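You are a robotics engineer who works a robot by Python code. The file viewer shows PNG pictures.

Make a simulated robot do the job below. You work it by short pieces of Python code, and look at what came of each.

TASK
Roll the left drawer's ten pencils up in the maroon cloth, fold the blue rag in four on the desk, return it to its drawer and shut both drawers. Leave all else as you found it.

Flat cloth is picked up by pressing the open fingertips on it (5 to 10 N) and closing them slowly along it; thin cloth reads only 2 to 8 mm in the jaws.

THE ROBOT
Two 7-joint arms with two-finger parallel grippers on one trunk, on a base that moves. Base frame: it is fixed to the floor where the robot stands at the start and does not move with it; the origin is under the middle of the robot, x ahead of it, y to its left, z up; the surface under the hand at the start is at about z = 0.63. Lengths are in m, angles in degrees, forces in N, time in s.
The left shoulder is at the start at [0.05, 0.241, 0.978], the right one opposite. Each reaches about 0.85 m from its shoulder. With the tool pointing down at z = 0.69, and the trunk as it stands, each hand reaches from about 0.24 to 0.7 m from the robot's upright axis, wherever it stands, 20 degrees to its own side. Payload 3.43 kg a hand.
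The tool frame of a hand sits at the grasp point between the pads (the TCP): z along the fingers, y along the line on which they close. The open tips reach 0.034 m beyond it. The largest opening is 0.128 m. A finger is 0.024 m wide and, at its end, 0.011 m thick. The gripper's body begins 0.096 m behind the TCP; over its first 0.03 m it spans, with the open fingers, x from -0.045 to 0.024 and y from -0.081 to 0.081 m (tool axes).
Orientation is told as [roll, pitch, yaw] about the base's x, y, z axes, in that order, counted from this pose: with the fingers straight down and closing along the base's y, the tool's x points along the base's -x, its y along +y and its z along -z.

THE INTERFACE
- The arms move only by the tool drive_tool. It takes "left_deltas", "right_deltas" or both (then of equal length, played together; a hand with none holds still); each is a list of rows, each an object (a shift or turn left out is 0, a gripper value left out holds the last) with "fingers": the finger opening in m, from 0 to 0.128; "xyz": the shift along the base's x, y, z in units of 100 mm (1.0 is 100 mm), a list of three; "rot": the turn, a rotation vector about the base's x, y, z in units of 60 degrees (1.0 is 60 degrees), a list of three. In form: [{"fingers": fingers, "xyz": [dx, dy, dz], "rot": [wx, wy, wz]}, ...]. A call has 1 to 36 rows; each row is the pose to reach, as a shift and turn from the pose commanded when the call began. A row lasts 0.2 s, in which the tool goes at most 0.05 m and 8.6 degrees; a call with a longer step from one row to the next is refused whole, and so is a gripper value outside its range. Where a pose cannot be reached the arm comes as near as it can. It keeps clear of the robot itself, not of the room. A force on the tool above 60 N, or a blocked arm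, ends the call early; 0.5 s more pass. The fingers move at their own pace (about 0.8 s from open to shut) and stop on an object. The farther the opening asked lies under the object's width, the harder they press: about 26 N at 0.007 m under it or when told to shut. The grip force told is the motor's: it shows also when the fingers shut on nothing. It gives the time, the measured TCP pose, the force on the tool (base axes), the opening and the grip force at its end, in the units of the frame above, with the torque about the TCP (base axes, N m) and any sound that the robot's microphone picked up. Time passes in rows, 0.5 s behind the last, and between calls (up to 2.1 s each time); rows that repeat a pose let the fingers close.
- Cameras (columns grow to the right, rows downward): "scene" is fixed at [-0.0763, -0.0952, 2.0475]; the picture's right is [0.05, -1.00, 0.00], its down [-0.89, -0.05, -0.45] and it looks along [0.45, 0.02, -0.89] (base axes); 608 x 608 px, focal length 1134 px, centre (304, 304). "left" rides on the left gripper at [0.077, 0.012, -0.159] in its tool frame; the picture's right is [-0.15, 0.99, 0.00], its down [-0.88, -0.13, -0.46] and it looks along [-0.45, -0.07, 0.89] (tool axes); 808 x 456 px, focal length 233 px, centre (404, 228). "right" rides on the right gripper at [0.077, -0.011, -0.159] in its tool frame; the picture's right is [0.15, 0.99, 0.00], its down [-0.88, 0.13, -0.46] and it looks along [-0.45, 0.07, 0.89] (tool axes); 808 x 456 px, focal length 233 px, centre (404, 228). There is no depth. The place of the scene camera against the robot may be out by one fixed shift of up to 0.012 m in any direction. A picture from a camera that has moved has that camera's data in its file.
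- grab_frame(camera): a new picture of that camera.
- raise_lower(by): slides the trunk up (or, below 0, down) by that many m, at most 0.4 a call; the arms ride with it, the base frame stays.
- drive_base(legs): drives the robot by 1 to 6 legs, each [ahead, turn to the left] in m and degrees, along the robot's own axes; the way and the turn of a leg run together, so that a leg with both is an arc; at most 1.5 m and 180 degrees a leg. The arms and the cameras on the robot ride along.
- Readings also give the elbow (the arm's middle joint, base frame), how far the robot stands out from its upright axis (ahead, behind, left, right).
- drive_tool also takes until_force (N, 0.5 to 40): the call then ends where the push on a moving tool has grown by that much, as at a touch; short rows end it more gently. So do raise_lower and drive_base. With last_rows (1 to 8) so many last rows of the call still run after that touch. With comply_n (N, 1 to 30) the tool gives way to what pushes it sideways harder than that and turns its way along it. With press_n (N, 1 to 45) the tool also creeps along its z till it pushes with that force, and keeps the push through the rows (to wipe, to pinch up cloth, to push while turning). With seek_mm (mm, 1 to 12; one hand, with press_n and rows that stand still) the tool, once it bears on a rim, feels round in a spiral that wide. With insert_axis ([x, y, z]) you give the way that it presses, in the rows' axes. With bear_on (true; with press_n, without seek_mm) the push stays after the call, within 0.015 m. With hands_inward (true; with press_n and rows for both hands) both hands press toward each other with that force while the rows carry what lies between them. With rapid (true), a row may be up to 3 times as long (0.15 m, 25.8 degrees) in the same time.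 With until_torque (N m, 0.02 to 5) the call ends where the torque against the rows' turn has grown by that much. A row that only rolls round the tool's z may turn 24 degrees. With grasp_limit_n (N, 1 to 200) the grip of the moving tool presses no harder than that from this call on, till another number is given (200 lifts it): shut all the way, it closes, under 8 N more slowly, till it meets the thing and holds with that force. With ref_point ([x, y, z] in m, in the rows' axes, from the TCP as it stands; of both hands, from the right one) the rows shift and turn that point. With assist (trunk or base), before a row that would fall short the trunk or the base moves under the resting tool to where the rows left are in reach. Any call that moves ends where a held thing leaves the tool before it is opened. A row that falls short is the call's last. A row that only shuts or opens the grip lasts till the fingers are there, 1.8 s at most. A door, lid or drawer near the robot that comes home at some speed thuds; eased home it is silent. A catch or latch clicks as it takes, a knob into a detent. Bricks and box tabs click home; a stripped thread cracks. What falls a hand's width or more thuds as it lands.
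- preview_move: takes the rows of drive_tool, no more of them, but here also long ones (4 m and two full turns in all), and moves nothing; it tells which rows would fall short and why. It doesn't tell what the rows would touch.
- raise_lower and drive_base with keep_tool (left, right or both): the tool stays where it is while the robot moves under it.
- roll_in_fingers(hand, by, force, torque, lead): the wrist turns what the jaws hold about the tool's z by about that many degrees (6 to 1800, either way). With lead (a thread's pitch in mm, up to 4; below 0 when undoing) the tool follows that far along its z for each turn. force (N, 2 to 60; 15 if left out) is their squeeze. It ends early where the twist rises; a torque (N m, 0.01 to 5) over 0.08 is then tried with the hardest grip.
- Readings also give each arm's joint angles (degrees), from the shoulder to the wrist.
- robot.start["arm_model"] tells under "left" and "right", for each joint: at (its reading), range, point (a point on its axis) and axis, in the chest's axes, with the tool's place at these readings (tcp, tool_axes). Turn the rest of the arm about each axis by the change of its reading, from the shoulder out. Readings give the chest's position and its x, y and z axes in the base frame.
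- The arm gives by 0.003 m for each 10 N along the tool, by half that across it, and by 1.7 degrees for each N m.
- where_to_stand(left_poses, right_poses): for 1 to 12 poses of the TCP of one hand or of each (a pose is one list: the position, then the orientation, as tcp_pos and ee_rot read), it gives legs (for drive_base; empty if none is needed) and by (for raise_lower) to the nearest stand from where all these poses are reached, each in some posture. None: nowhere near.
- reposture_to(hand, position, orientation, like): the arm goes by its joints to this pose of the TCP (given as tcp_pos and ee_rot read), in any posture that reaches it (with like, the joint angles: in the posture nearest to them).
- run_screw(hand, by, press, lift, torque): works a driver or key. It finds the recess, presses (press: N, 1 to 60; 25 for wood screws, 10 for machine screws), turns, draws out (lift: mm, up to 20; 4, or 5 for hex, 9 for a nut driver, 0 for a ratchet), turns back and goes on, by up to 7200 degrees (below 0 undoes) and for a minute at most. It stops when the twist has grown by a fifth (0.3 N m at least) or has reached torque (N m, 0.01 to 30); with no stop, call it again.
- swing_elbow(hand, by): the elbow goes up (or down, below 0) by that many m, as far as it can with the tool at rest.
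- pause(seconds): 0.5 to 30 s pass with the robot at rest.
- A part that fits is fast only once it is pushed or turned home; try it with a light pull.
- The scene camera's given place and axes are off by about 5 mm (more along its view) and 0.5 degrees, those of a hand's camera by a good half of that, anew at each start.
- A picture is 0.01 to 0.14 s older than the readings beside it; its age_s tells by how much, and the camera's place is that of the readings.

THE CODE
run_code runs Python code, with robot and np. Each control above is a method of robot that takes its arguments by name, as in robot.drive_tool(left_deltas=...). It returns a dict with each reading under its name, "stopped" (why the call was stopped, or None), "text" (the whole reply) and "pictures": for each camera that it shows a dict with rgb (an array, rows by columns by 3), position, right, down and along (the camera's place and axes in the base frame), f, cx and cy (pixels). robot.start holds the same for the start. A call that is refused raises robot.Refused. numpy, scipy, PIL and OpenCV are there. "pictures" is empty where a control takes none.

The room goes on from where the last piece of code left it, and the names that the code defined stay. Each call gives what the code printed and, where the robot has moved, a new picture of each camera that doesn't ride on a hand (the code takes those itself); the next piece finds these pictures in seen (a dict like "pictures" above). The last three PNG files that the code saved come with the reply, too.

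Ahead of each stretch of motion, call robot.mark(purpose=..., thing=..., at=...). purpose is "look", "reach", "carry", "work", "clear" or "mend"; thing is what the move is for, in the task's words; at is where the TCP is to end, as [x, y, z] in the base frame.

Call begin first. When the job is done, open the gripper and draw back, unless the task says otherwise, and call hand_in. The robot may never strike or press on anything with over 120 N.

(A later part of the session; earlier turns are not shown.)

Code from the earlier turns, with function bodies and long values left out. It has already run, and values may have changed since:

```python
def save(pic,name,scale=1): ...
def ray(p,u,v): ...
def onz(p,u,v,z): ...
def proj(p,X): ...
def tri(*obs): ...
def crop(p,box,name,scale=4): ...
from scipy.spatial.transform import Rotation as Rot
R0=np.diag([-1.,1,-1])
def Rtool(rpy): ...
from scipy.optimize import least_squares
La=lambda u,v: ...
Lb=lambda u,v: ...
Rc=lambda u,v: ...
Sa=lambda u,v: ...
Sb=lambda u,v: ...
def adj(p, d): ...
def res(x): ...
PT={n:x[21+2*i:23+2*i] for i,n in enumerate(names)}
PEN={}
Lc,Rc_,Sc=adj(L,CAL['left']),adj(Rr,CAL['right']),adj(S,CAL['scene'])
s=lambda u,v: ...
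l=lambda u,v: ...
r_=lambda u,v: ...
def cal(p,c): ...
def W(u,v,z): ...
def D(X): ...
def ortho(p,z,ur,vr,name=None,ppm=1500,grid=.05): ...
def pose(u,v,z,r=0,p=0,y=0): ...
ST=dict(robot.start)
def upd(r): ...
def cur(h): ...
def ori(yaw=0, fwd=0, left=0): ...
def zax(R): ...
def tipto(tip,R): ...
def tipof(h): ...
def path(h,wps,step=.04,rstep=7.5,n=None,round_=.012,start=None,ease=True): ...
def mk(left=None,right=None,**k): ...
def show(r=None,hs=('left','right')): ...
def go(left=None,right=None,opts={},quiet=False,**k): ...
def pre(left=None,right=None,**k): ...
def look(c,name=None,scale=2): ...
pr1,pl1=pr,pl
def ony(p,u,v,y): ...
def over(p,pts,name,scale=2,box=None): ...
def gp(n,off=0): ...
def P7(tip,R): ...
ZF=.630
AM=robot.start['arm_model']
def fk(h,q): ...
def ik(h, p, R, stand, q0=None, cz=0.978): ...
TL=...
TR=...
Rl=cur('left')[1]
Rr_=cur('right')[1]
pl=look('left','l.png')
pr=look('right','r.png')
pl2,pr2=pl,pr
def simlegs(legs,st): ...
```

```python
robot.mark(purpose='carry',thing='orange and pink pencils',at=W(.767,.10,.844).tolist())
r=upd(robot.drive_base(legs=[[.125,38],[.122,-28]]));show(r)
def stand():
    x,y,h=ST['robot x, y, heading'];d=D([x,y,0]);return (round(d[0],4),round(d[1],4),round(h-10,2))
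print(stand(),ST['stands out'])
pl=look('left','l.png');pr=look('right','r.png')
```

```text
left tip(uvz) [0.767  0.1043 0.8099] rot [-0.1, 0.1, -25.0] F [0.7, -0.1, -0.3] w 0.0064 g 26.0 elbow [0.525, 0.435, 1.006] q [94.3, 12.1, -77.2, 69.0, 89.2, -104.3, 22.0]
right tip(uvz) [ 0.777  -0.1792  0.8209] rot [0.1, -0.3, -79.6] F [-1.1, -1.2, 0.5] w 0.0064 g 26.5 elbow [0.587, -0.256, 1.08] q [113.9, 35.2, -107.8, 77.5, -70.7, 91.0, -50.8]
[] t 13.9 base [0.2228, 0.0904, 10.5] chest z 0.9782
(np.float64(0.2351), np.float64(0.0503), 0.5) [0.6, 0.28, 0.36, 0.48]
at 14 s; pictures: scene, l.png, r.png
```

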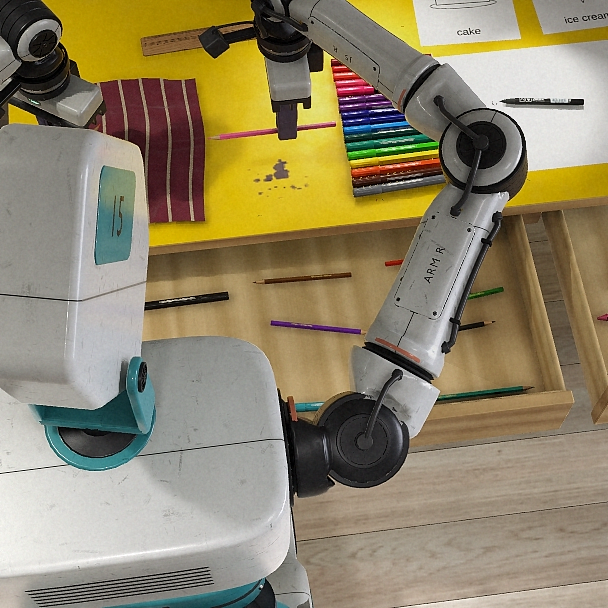

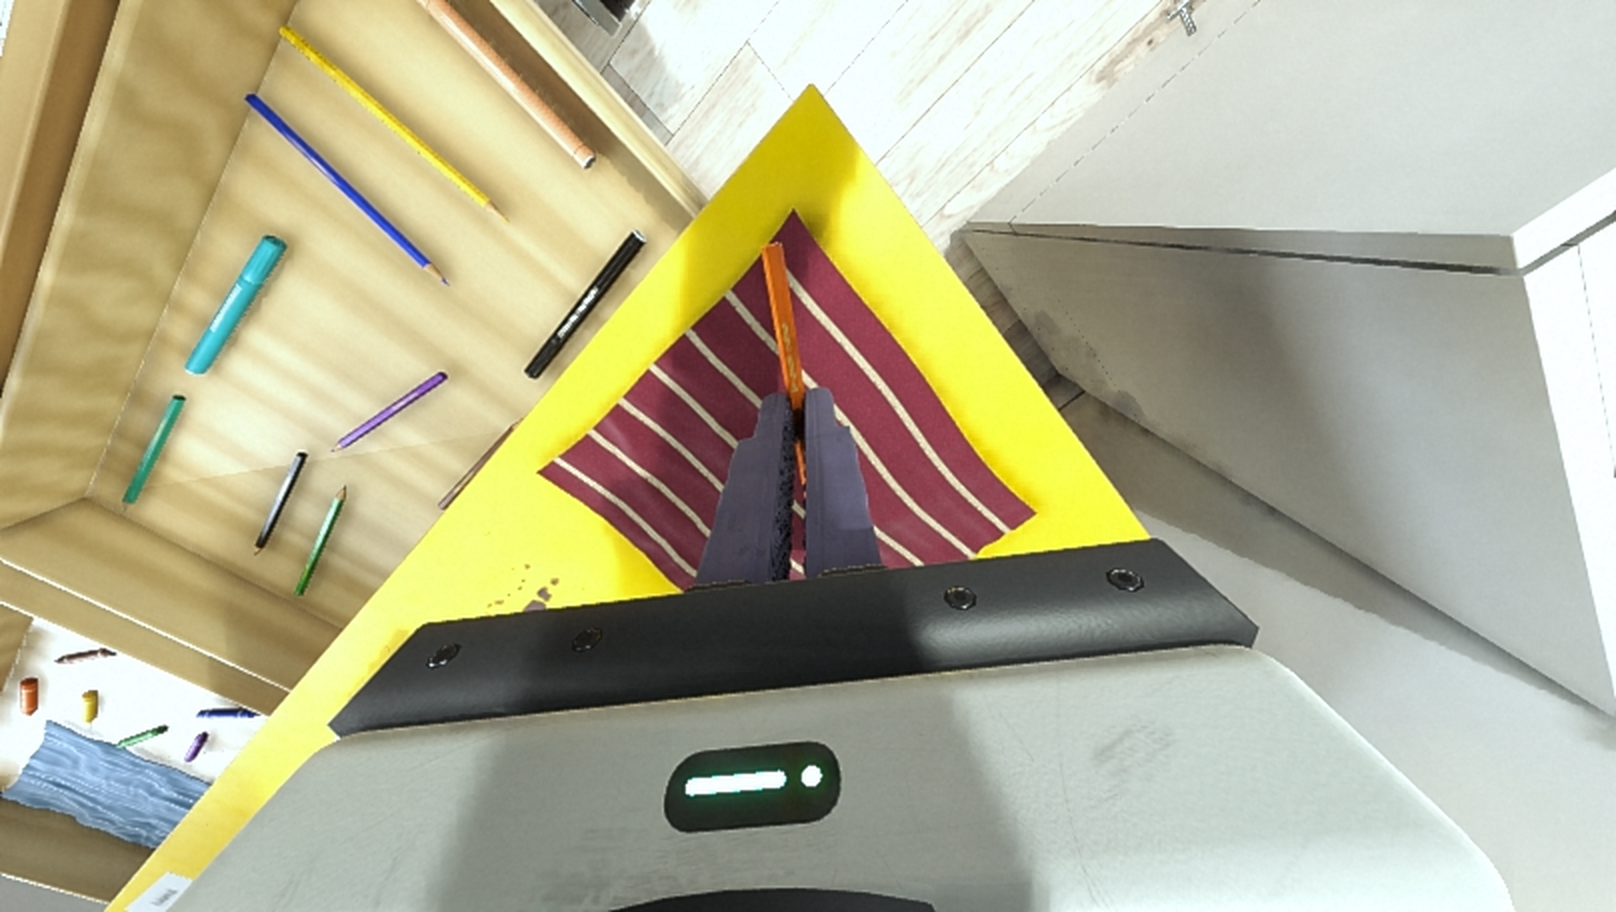

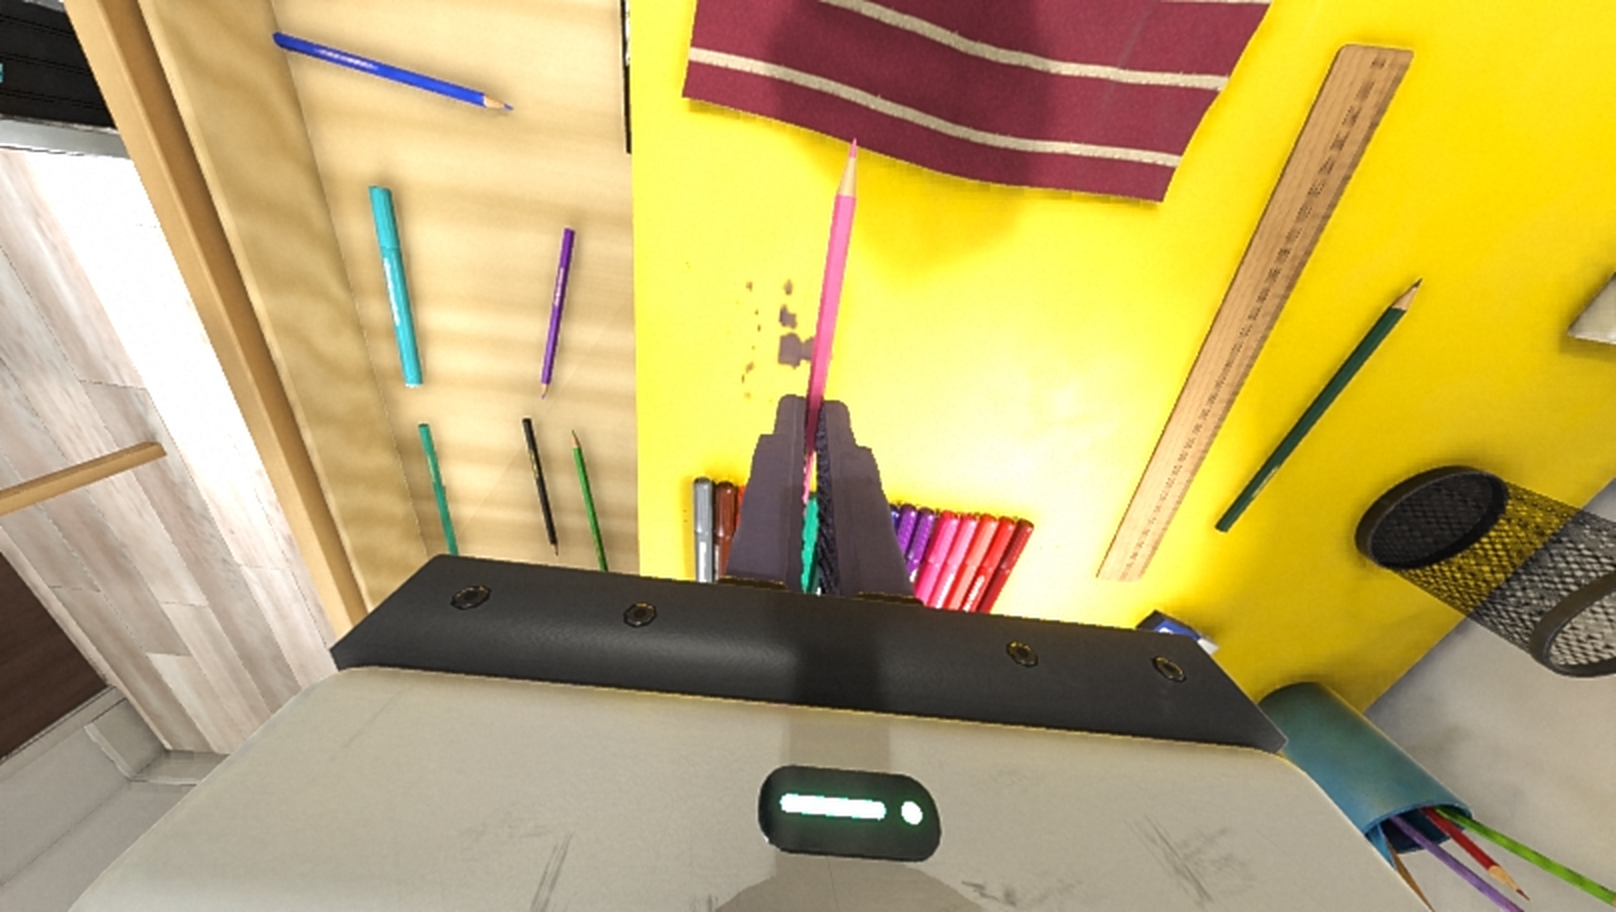

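```python
pl3,pr3=pl,pr
print('blue tip',D(onz(pl3,448/2,284/2,.634)).round(4),D(onz(pr3,514/2,108/2,.634)).round(4),D(np.r_[PT['blue_t'],0]).round(4))
print('purple tip',D(onz(pl3,332/2,451/2,.634)).round(4),D(onz(pr3,543/2,399/2,.634)).round(4),D(np.r_[PT['purple_t'],0]).round(4))
print('cloth NR',D(tri((pl3,537/2,471/2),(pr3,682/2,96/2),(pl2,984/2,539/2))[0]).round(4))
print('cloth NL',D(tri((pl3,794/2,208/2),(pl2,1297/2,271/2))[0]).round(4))
print('cloth FL',D(tri((pl3,1037/2,513/2),(pl2,1467/2,510/2))[0]).round(4))
print('cloth FR',D(tri((pr3,1163/2,202/2),s(490,196))[0]).round(4))
print('desk corner',D(tri((pl3,811/2,84/2),(pl2,1338/2,157/2))[0]).round(4))
print('stain',D(tri((pr3,788/2,318/2),(pl3,547/2,587/2),(pr1,1504/2,103/2))[0]).round(4))
crop(pr3,(330,0,640,120),'a.png',5)
```

```text
blue tip [ 0.5606 -0.0646  0.634 ] [ 0.5638 -0.0638  0.634 ] [ 0.562  -0.0645  0.    ]
purple tip [ 0.559  -0.2688  0.634 ] [ 0.5611 -0.2686  0.634 ] [ 0.5592 -0.2685  0.    ]
cloth NR [ 0.6995 -0.0588  0.7462]
cloth NL [0.7042 0.1585 0.7448]
cloth FL [0.9436 0.1518 0.7442]
cloth FR [ 0.9383 -0.0666  0.7457]
desk corner [0.6737 0.1985 0.7403]
stain [ 0.7597 -0.1495  0.7381]
at 14 s; pictures: a.png
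```

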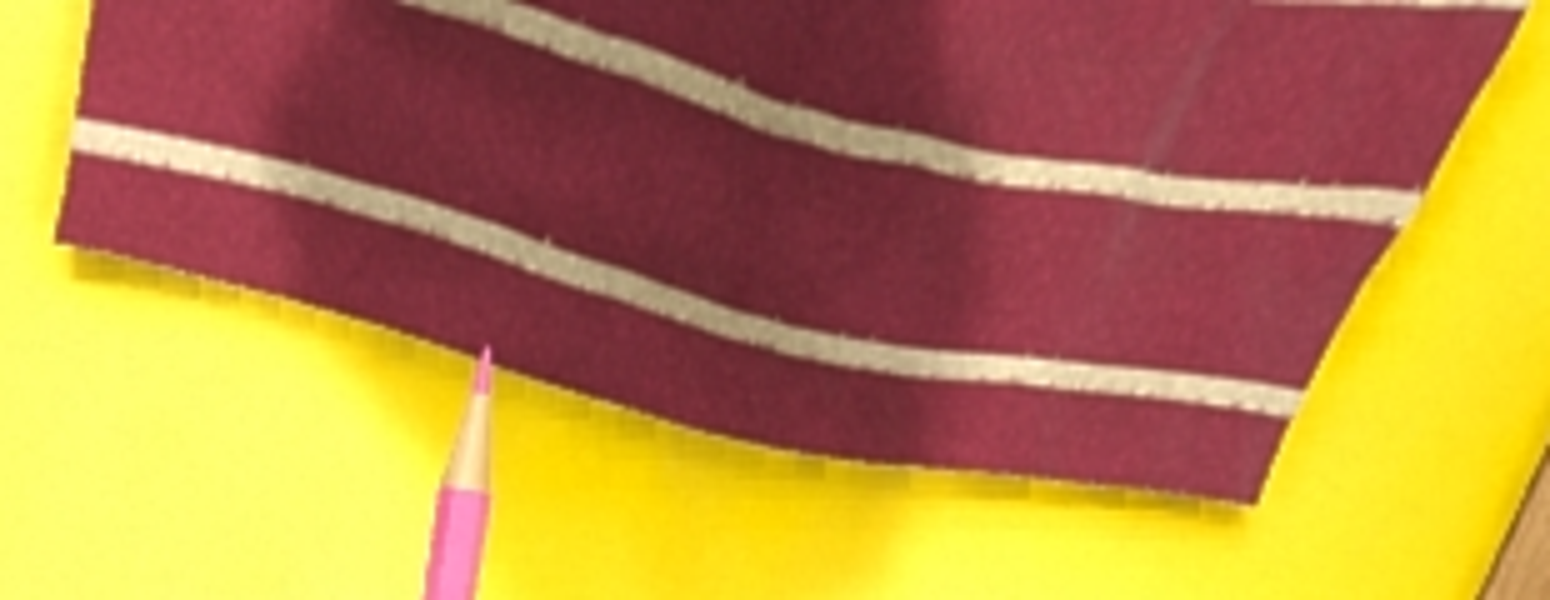

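```python
VC=.046;Rv=ori(-90)
robot.mark(purpose='carry',thing='orange pencil',at=tipto(W(.822,VC,.746),Rv).tolist())
r=go(left=[(tipto(W(.818,VC+.004,.785),ori(-84)),ori(-84)),(tipto(W(.822,VC,.753),Rv),Rv)])
r=go(left=[(tipto(W(.822,VC,.740),Rv),Rv)],step=.002,ease=False,opts=dict(until_force=5))
pl=look('left');pr=look('right','r.png');crop(pl,(254,60,554,300),'l.png',4)
```

```text
left tip(uvz) [0.8222 0.0458 0.7524] rot [0.2, -0.1, -79.9] F [0.6, 0.7, 2.8] w 0.0064 g 26.0 elbow [0.543, 0.338, 0.988] q [91.1, -6.1, -79.8, 38.5, 82.7, -96.9, -45.9]
["left joints allow a turn about the tool's z of: [120.0, -220.0]"] t 16.2 base [0.2232, 0.0904, 10.4] chest z 0.9782
left tip(uvz) [0.8223 0.0456 0.7413] rot [-0.1, -0.1, -80.1] F [0.0, 1.2, 3.1] w 0.0064 g 25.9 elbow [0.543, 0.337, 0.982] q [90.0, -6.3, -79.9, 37.9, 82.2, -96.2, -46.4]
["left joints allow a turn about the tool's z of: [120.0, -220.0]"] t 17.9 base [0.2231, 0.0904, 10.4] chest z 0.9783
at 18 s; pictures: scene, r.png, l.png
```

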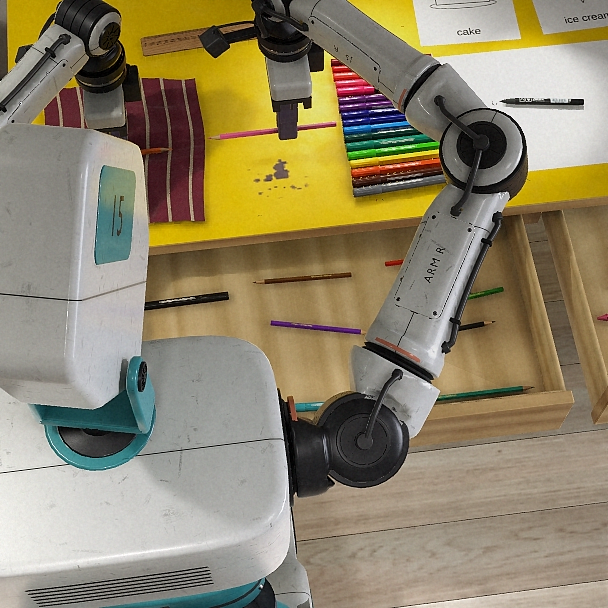

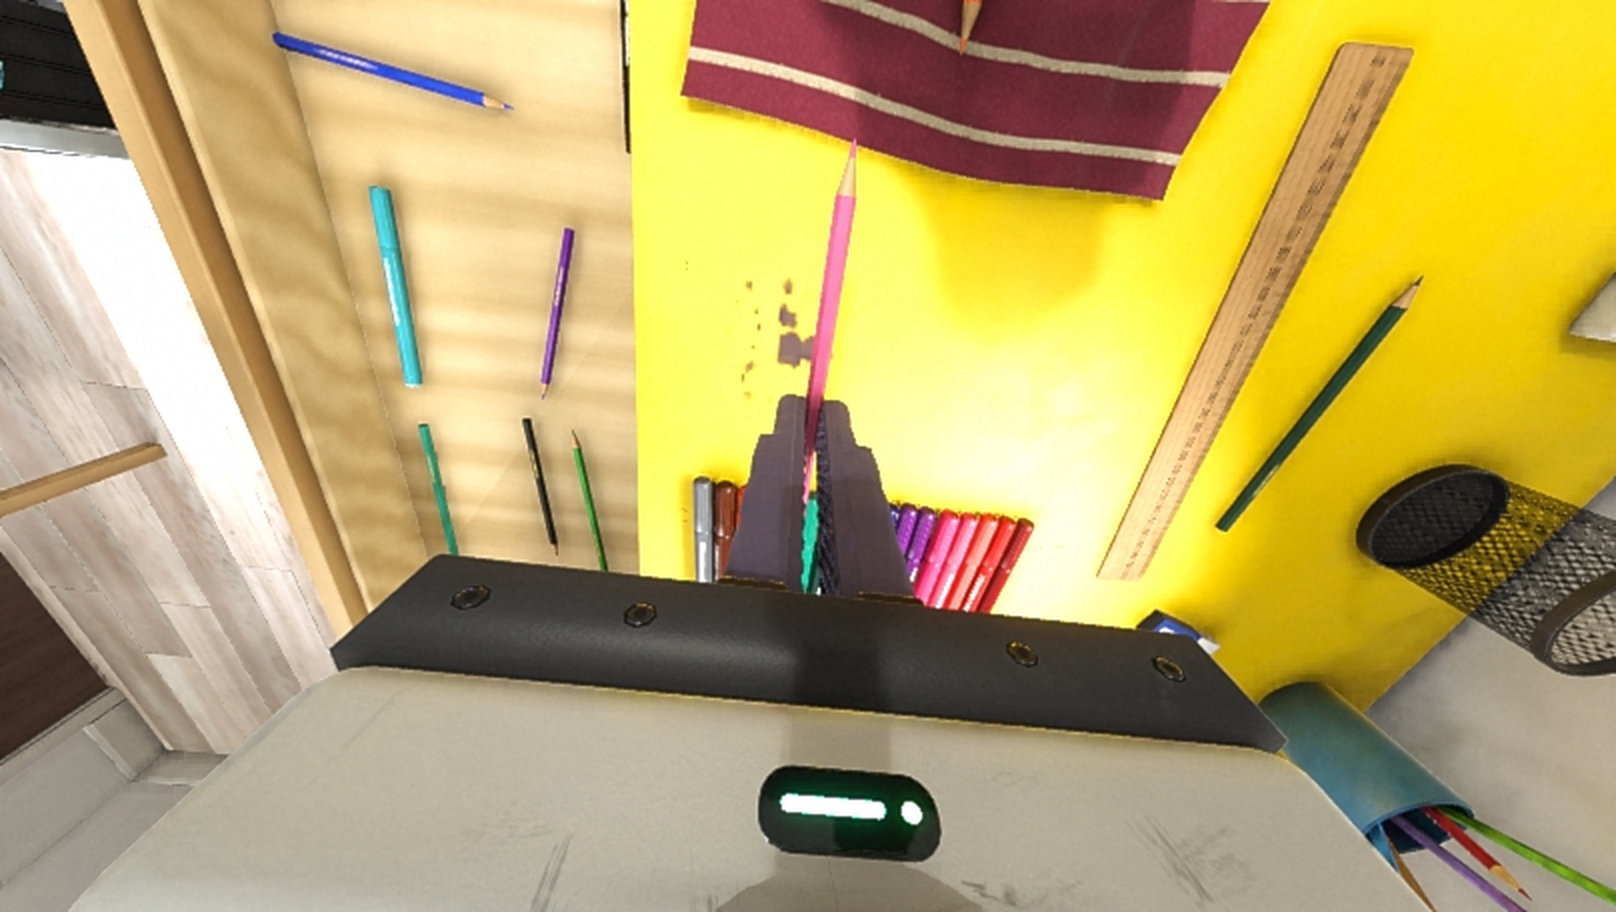

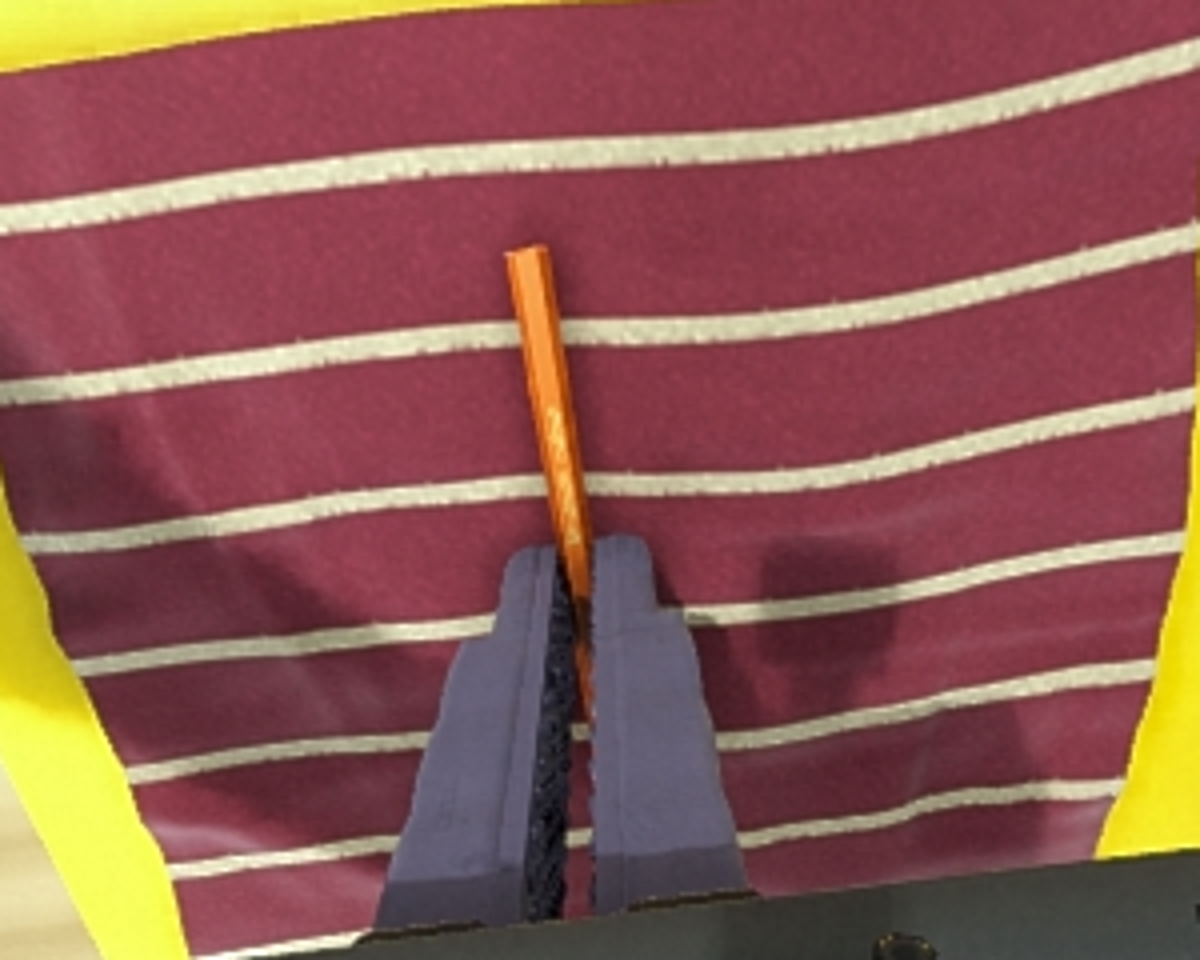

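```python
def grip(h,w,n=1,dz=0,opts={}):
    rows=[{'xyz':[0,0,dz*10],'fingers':w}]*n
    r=upd(robot.drive_tool(**{h+'_deltas':rows},**opts))
    if r.get('stopped'): print('STOPPED',r['stopped'])
    return r
robot.mark(purpose='clear',thing='orange pencil',at=tipto(W(.822,VC,.80),Rv).tolist())
r=upd(robot.drive_tool(left_deltas=[{'xyz':[0,0,.05]},{'xyz':[0,0,.05],'fingers':.015},{'xyz':[0,0,.05],'fingers':.015},{'xyz':[0,0,.12]},{'xyz':[0,0,.3]}]));show(r,['left'])
pl=look('left');crop(pl,(254,60,554,300),'l.png',4)
Ry=ori(PEN['yellow']['yaw']);gy=gp('yellow')
Lw=[(tipto(W(.79,.06,.80),ori(-80)),ori(-80),.026),(tipto(W(.60,.06,.79),ori(-25)),ori(-25)),(tipto(W(gy[0]+.01,gy[1],.72),Ry),Ry),(tipto(W(*gy,.665),Ry),Ry)]
pre(left=Lw)
```

```text
left tip(uvz) [0.8221 0.0462 0.7705] rot [-0.1, -0.1, -80.1] F [0.5, 0.5, 0.0] w 0.0154 g 0.1 elbow [0.542, 0.333, 0.997] q [92.7, -7.0, -78.4, 36.4, 82.7, -98.9, -47.2]
["left joints allow a turn about the tool's z of: [120.0, -220.0]"] t 19.6 base [0.2231, 0.0904, 10.4] chest z 0.9782
16 rows: every row is in reach
at 20 s; pictures: scene, l.png
```

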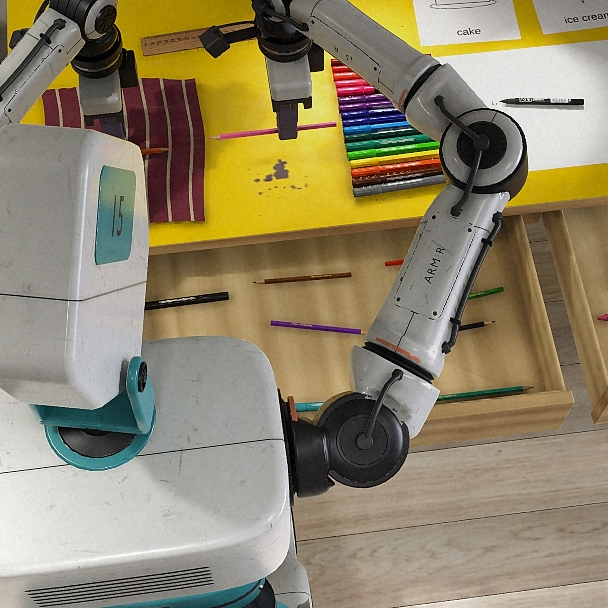

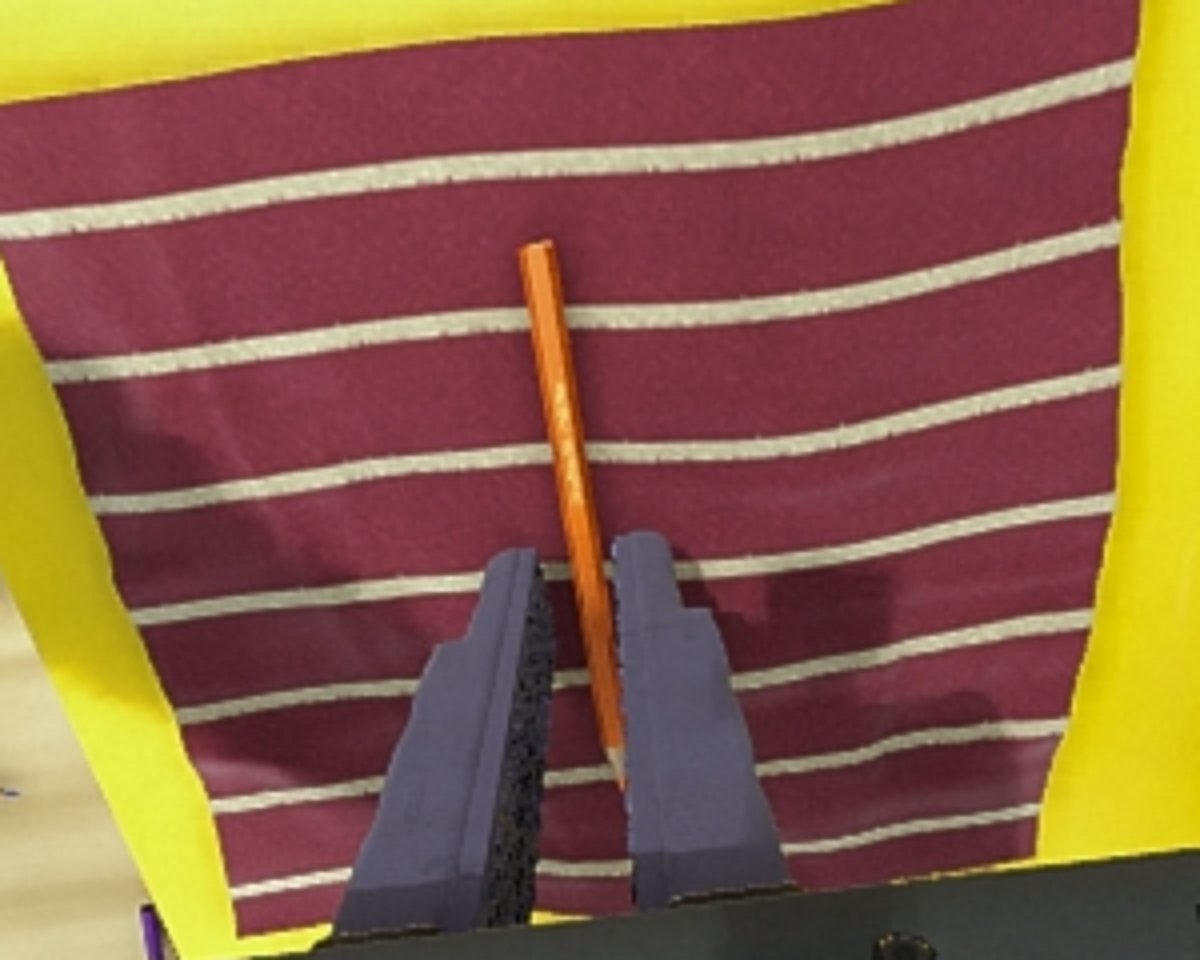

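```python
print('orange butt',D(onz(pl,254+536/4,60+245/4,.7485)).round(4))
def both(Lw=None,Rw=None,delay={},doit=True,opts={},quiet=False,**k):
    d={}
    for h,w in (('left',Lw),('right',Rw)):
        if w: d[h]=[{'xyz':[0,0,0]}]*delay.get(h,0)+path(h,w,**k)
    N=max(len(x) for x in d.values())
    d={h+'_deltas':x+[x[-1]]*(N-len(x)) for h,x in d.items()}
    t=robot.preview_move(**d)['text']
    if 'every row is in reach' not in t or not doit:
        print('PREVIEW',N,t); return None
    r=upd(robot.drive_tool(**d,**opts))
    if not quiet or r.get('stopped'): show(r,[k_[:-7] for k_ in d])
    return r
def T(u,v,z,R,f=None,step=None):
    w=(tipto(W(u,v,z),R),R,f)
    return w+(step,) if step else w
Rw=[T(.782,-.03,.80,Rv),T(.784,VC-.02,.775,Rv),T(.784,VC-.02,.7465,Rv,None,.02)]
robot.mark(purpose='carry',thing='pink pencil',at=tipto(W(.784,VC-.02,.7465),Rv).tolist())
r=both(Lw,Rw,delay={'right':6})
pl=look('left','l.png');pr=look('right','r.png')
```

```text
orange butt [0.8216 0.1161 0.7485]
left tip(uvz) [0.4969 0.0021 0.6649] rot [0.0, -0.1, 12.4] F [1.5, 1.5, 2.8] w 0.0264 g 0.0 elbow [0.537, 0.385, 0.948] q [84.7, 2.6, -94.6, 115.6, 83.0, -88.0, 115.6]
right tip(uvz) [0.7841 0.0264 0.7462] rot [0.0, 0.0, -79.7] F [-0.8, -1.7, 1.6] w 0.0064 g 25.2 elbow [0.619, -0.098, 1.043] q [103.1, 5.9, -105.8, 62.3, -71.6, 83.7, -36.5]
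["left joints allow a turn about the tool's z of: [280.0, -60.0]", "right joints allow a turn about the tool's z of: [220.0, -130.0]"] t 23.2 base [0.2231, 0.0904, 10.4] chest z 0.9782
at 23 s; pictures: scene, l.png, r.png
```

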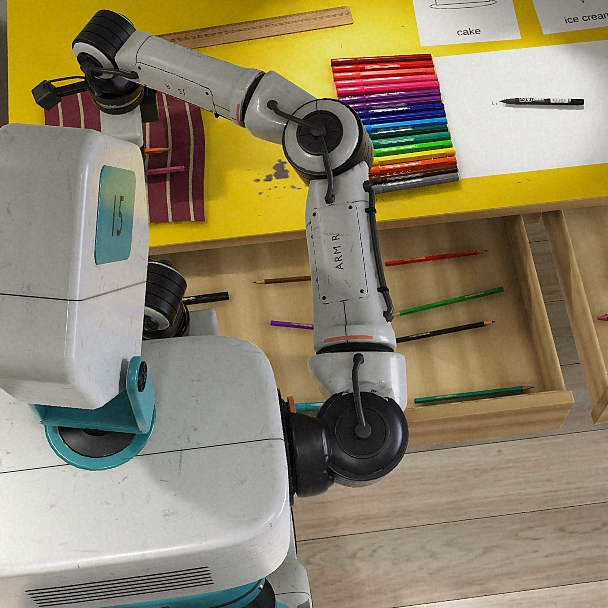

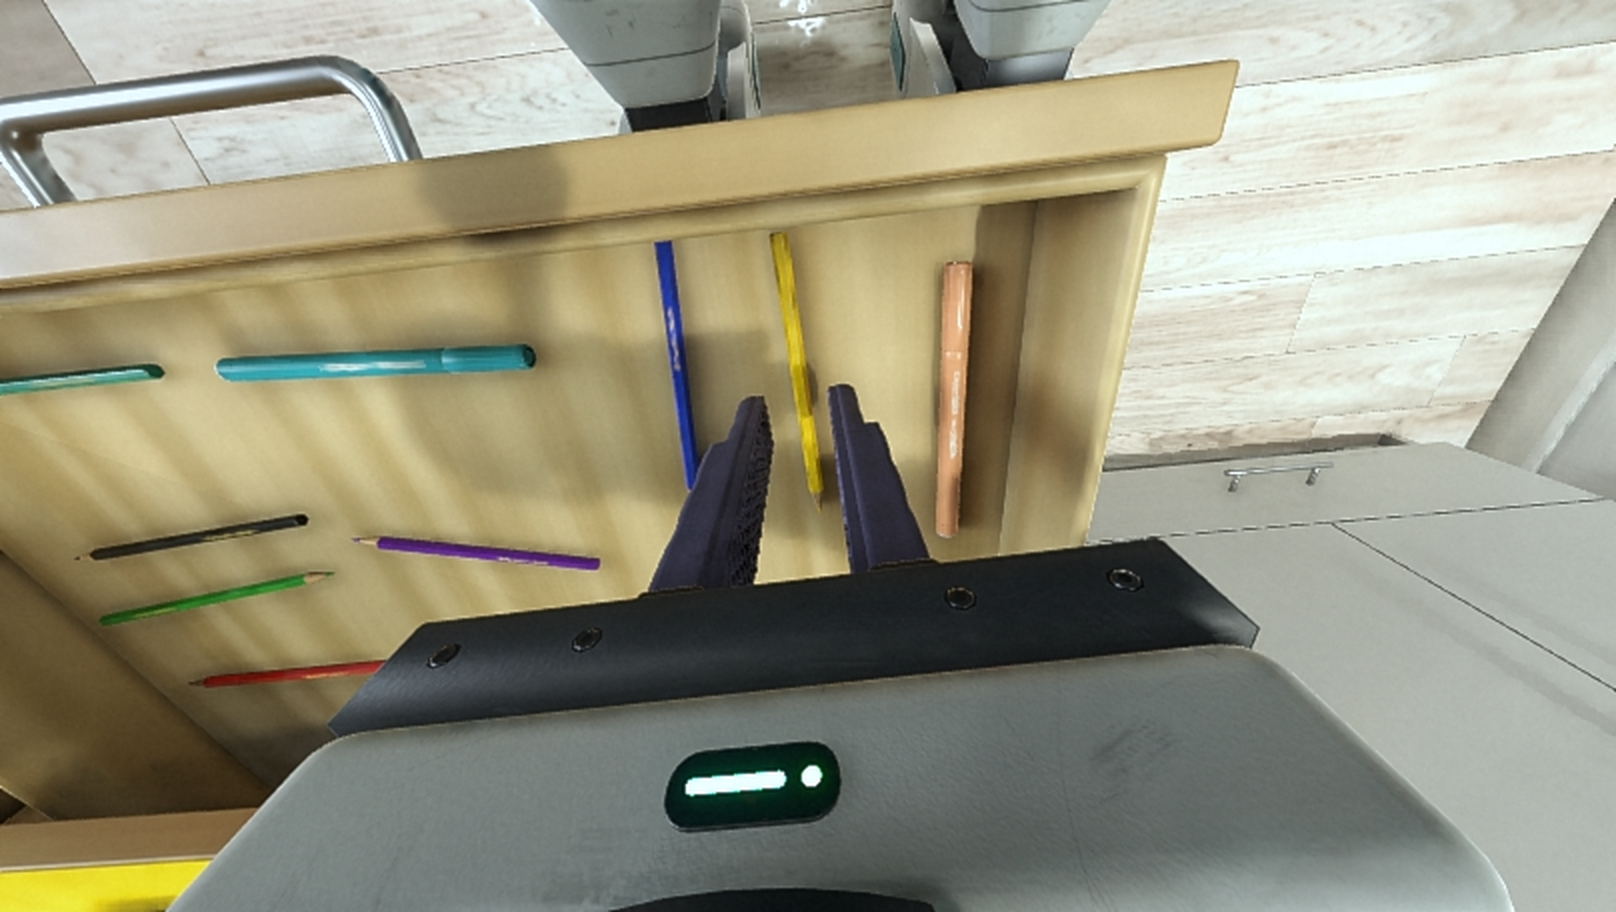

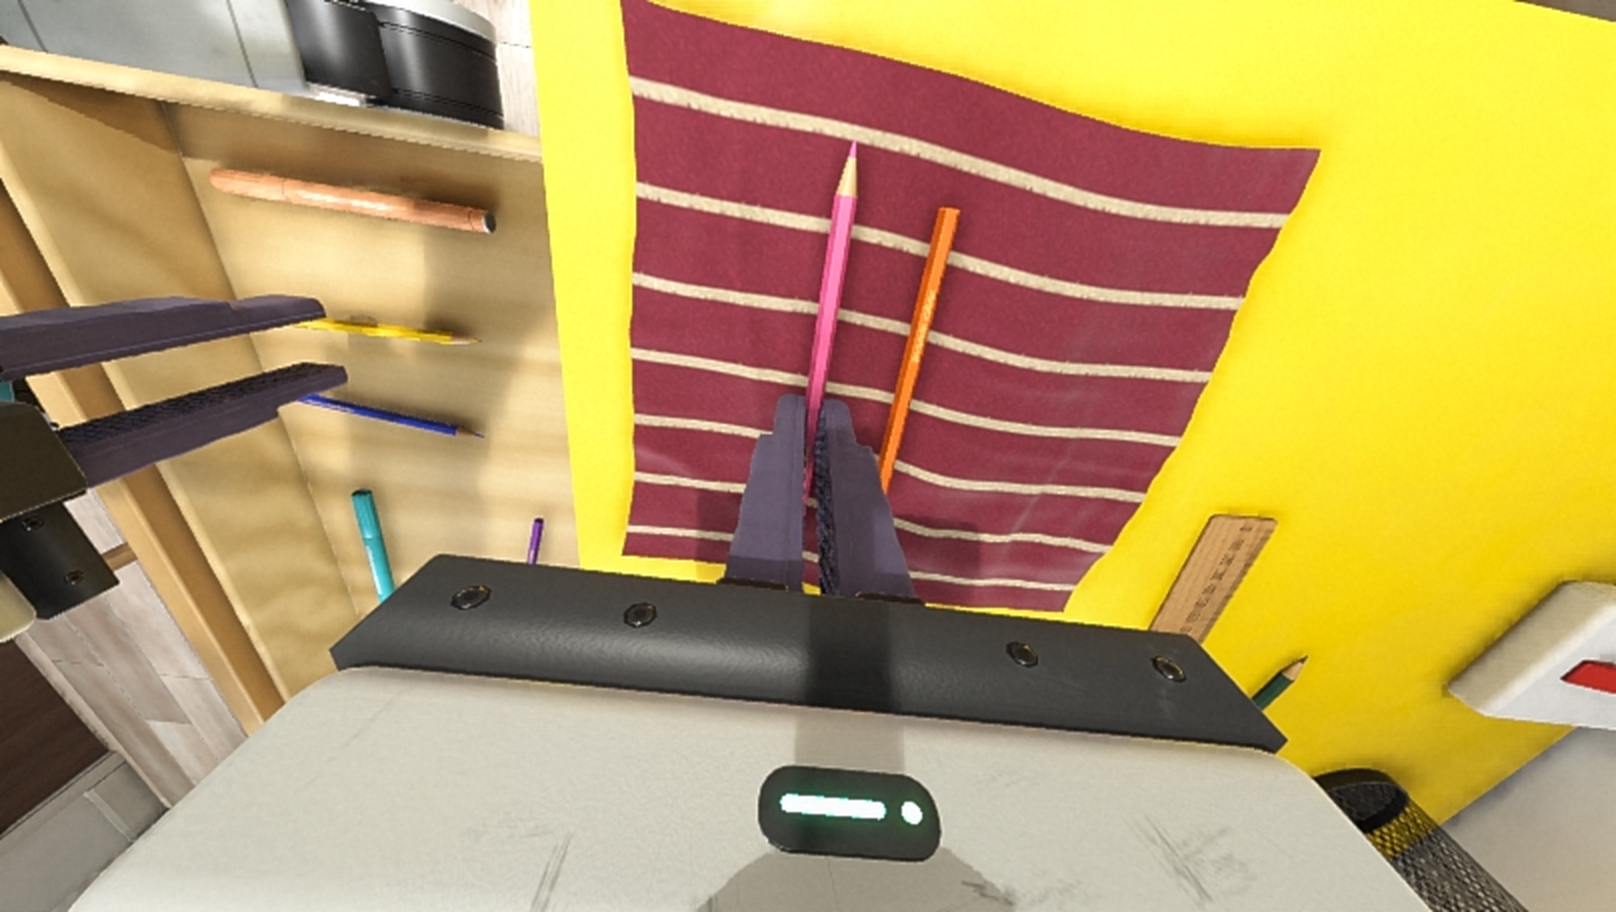

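```python
def seq(h,parts,**k):
    p0,Rs=cur(h);st=(p0,Rs);out=[]
    for part in parts:
        if isinstance(part,tuple):
            _,w,n=part; A=[(st[0],st[1],w)]*n
        else:
            kk=dict(k)
            if isinstance(part[-1],dict): kk.update(part[-1]);part=part[:-1]
            rows=path(h,part,start=st,**kk)
            A=[(st[0]+np.array(x['xyz'])/10,Rot.from_rotvec(np.radians(np.array(x['rot'])*60))*st[1],x.get('fingers')) for x in rows]
        out+=A;st=A[-1][:2]
    rows=[]
    for p,R,f in out:
        row={'xyz':((p-p0)*10).round(5).tolist(),'rot':(np.degrees((R*Rs.inv()).as_rotvec())/60).round(5).tolist()}
        if f is not None: row['fingers']=float(f)
        rows.append(row)
    return rows
def run(Lp=None,Rp=None,doit=True,opts={},quiet=False,force=False,**k):
    d={h:seq(h,p,**k) for h,p in (('left',Lp),('right',Rp)) if p}
    N=max(len(x) for x in d.values()); ns={h:len(x) for h,x in d.items()}
    d={h+'_deltas':x+[x[-1]]*(N-len(x)) for h,x in d.items()}
    t=robot.preview_move(**d)['text']
    if ('every row is in reach' not in t and not force) or not doit:
        print('PREVIEW',ns,t); return None
    r=upd(robot.drive_tool(**d,**opts))
    if not quiet or r.get('stopped'): show(r,[k_[:-7] for k_ in d])
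    return r
def G(w,n=3): return ('grip',w,n)
ZG=.6308
# grip / release
robot.mark(purpose='reach',thing='yellow pencil',at=tipto(W(*gy,ZG),Ry).tolist())
r=run([[T(*gy,ZG,Ry,None,.018)],G(0,3)],[G(.015,3),[T(.784,VC-.02,.775,Rv,None,.02)]])
pr=look('right');crop(pr,(304,40,560,300),'r.png',4)
g=gp('lgreen',.02);Rg=ori(PEN['lgreen']['yaw'])
Rp=[[T(.775,0,.80,Rv,.026),T(.66,-.28,.80,Rg),T(g[0]+.005,g[1]+.01,.74,Rg),T(*g,.665,Rg)]]
Lp=[[T(gy[0]+.005,gy[1],.68,Ry,None,.025),T(.52,.04,.77,ori(-5)),T(.64,.09,.80,ori(-45)),T(.785,VC+.005,.795,ori(-85)),T(.803,VC,.775,Rv),T(.803,VC,.7535,Rv,None,.02)]]
if r and ST['left_width']>.004:
    robot.mark(purpose='carry',thing='yellow pencil',at=tipto(W(.803,VC,.7535),Rv).tolist())
    r=run(Lp,Rp)
    pl=look('left','l.png');pr=look('right','r2.png')
```

```text
left tip(uvz) [0.4962 0.0021 0.6313] rot [-0.1, 0.1, 11.8] F [1.3, 0.6, 3.4] w 0.0064 g 25.6 elbow [0.536, 0.384, 0.934] q [82.2, 2.5, -99.3, 114.4, 79.0, -84.4, 114.6]
right tip(uvz) [0.7842 0.0257 0.7757] rot [-0.1, 0.1, -80.2] F [-1.1, -0.6, -0.3] w 0.0154 g 0.1 elbow [0.615, -0.097, 1.06] q [106.1, 5.6, -105.7, 61.2, -69.1, 85.9, -37.0]
["left joints allow a turn about the tool's z of: [280.0, -60.0]", "right joints allow a turn about the tool's z of: [220.0, -130.0]"] t 25.0 base [0.2231, 0.0904, 10.4] chest z 0.9788
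left tip(uvz) [0.8035 0.0463 0.7528] rot [0.1, 0.2, -79.7] F [1.2, 0.2, 2.3] w 0.0064 g 26.3 elbow [0.541, 0.361, 0.994] q [92.4, -1.9, -84.4, 48.2, 88.0, -95.8, -39.8]
right tip(uvz) [ 0.5956 -0.398   0.6645] rot [0.2, -0.1, -73.0] F [-2.2, -0.8, 1.5] w 0.0264 g 0.0 elbow [0.398, -0.439, 0.978] q [109.2, 88.8, -117.8, 112.8, -93.1, 81.8, -72.7]
["left joints allow a turn about the tool's z of: [130.0, -210.0]", "right joints allow a turn about the tool's z of: [240.0, -100.0]"] t 29.3 base [0.2231, 0.0905, 10.4] chest z 0.9785
at 29 s; pictures: scene, r.png, l.png, r2.png
```

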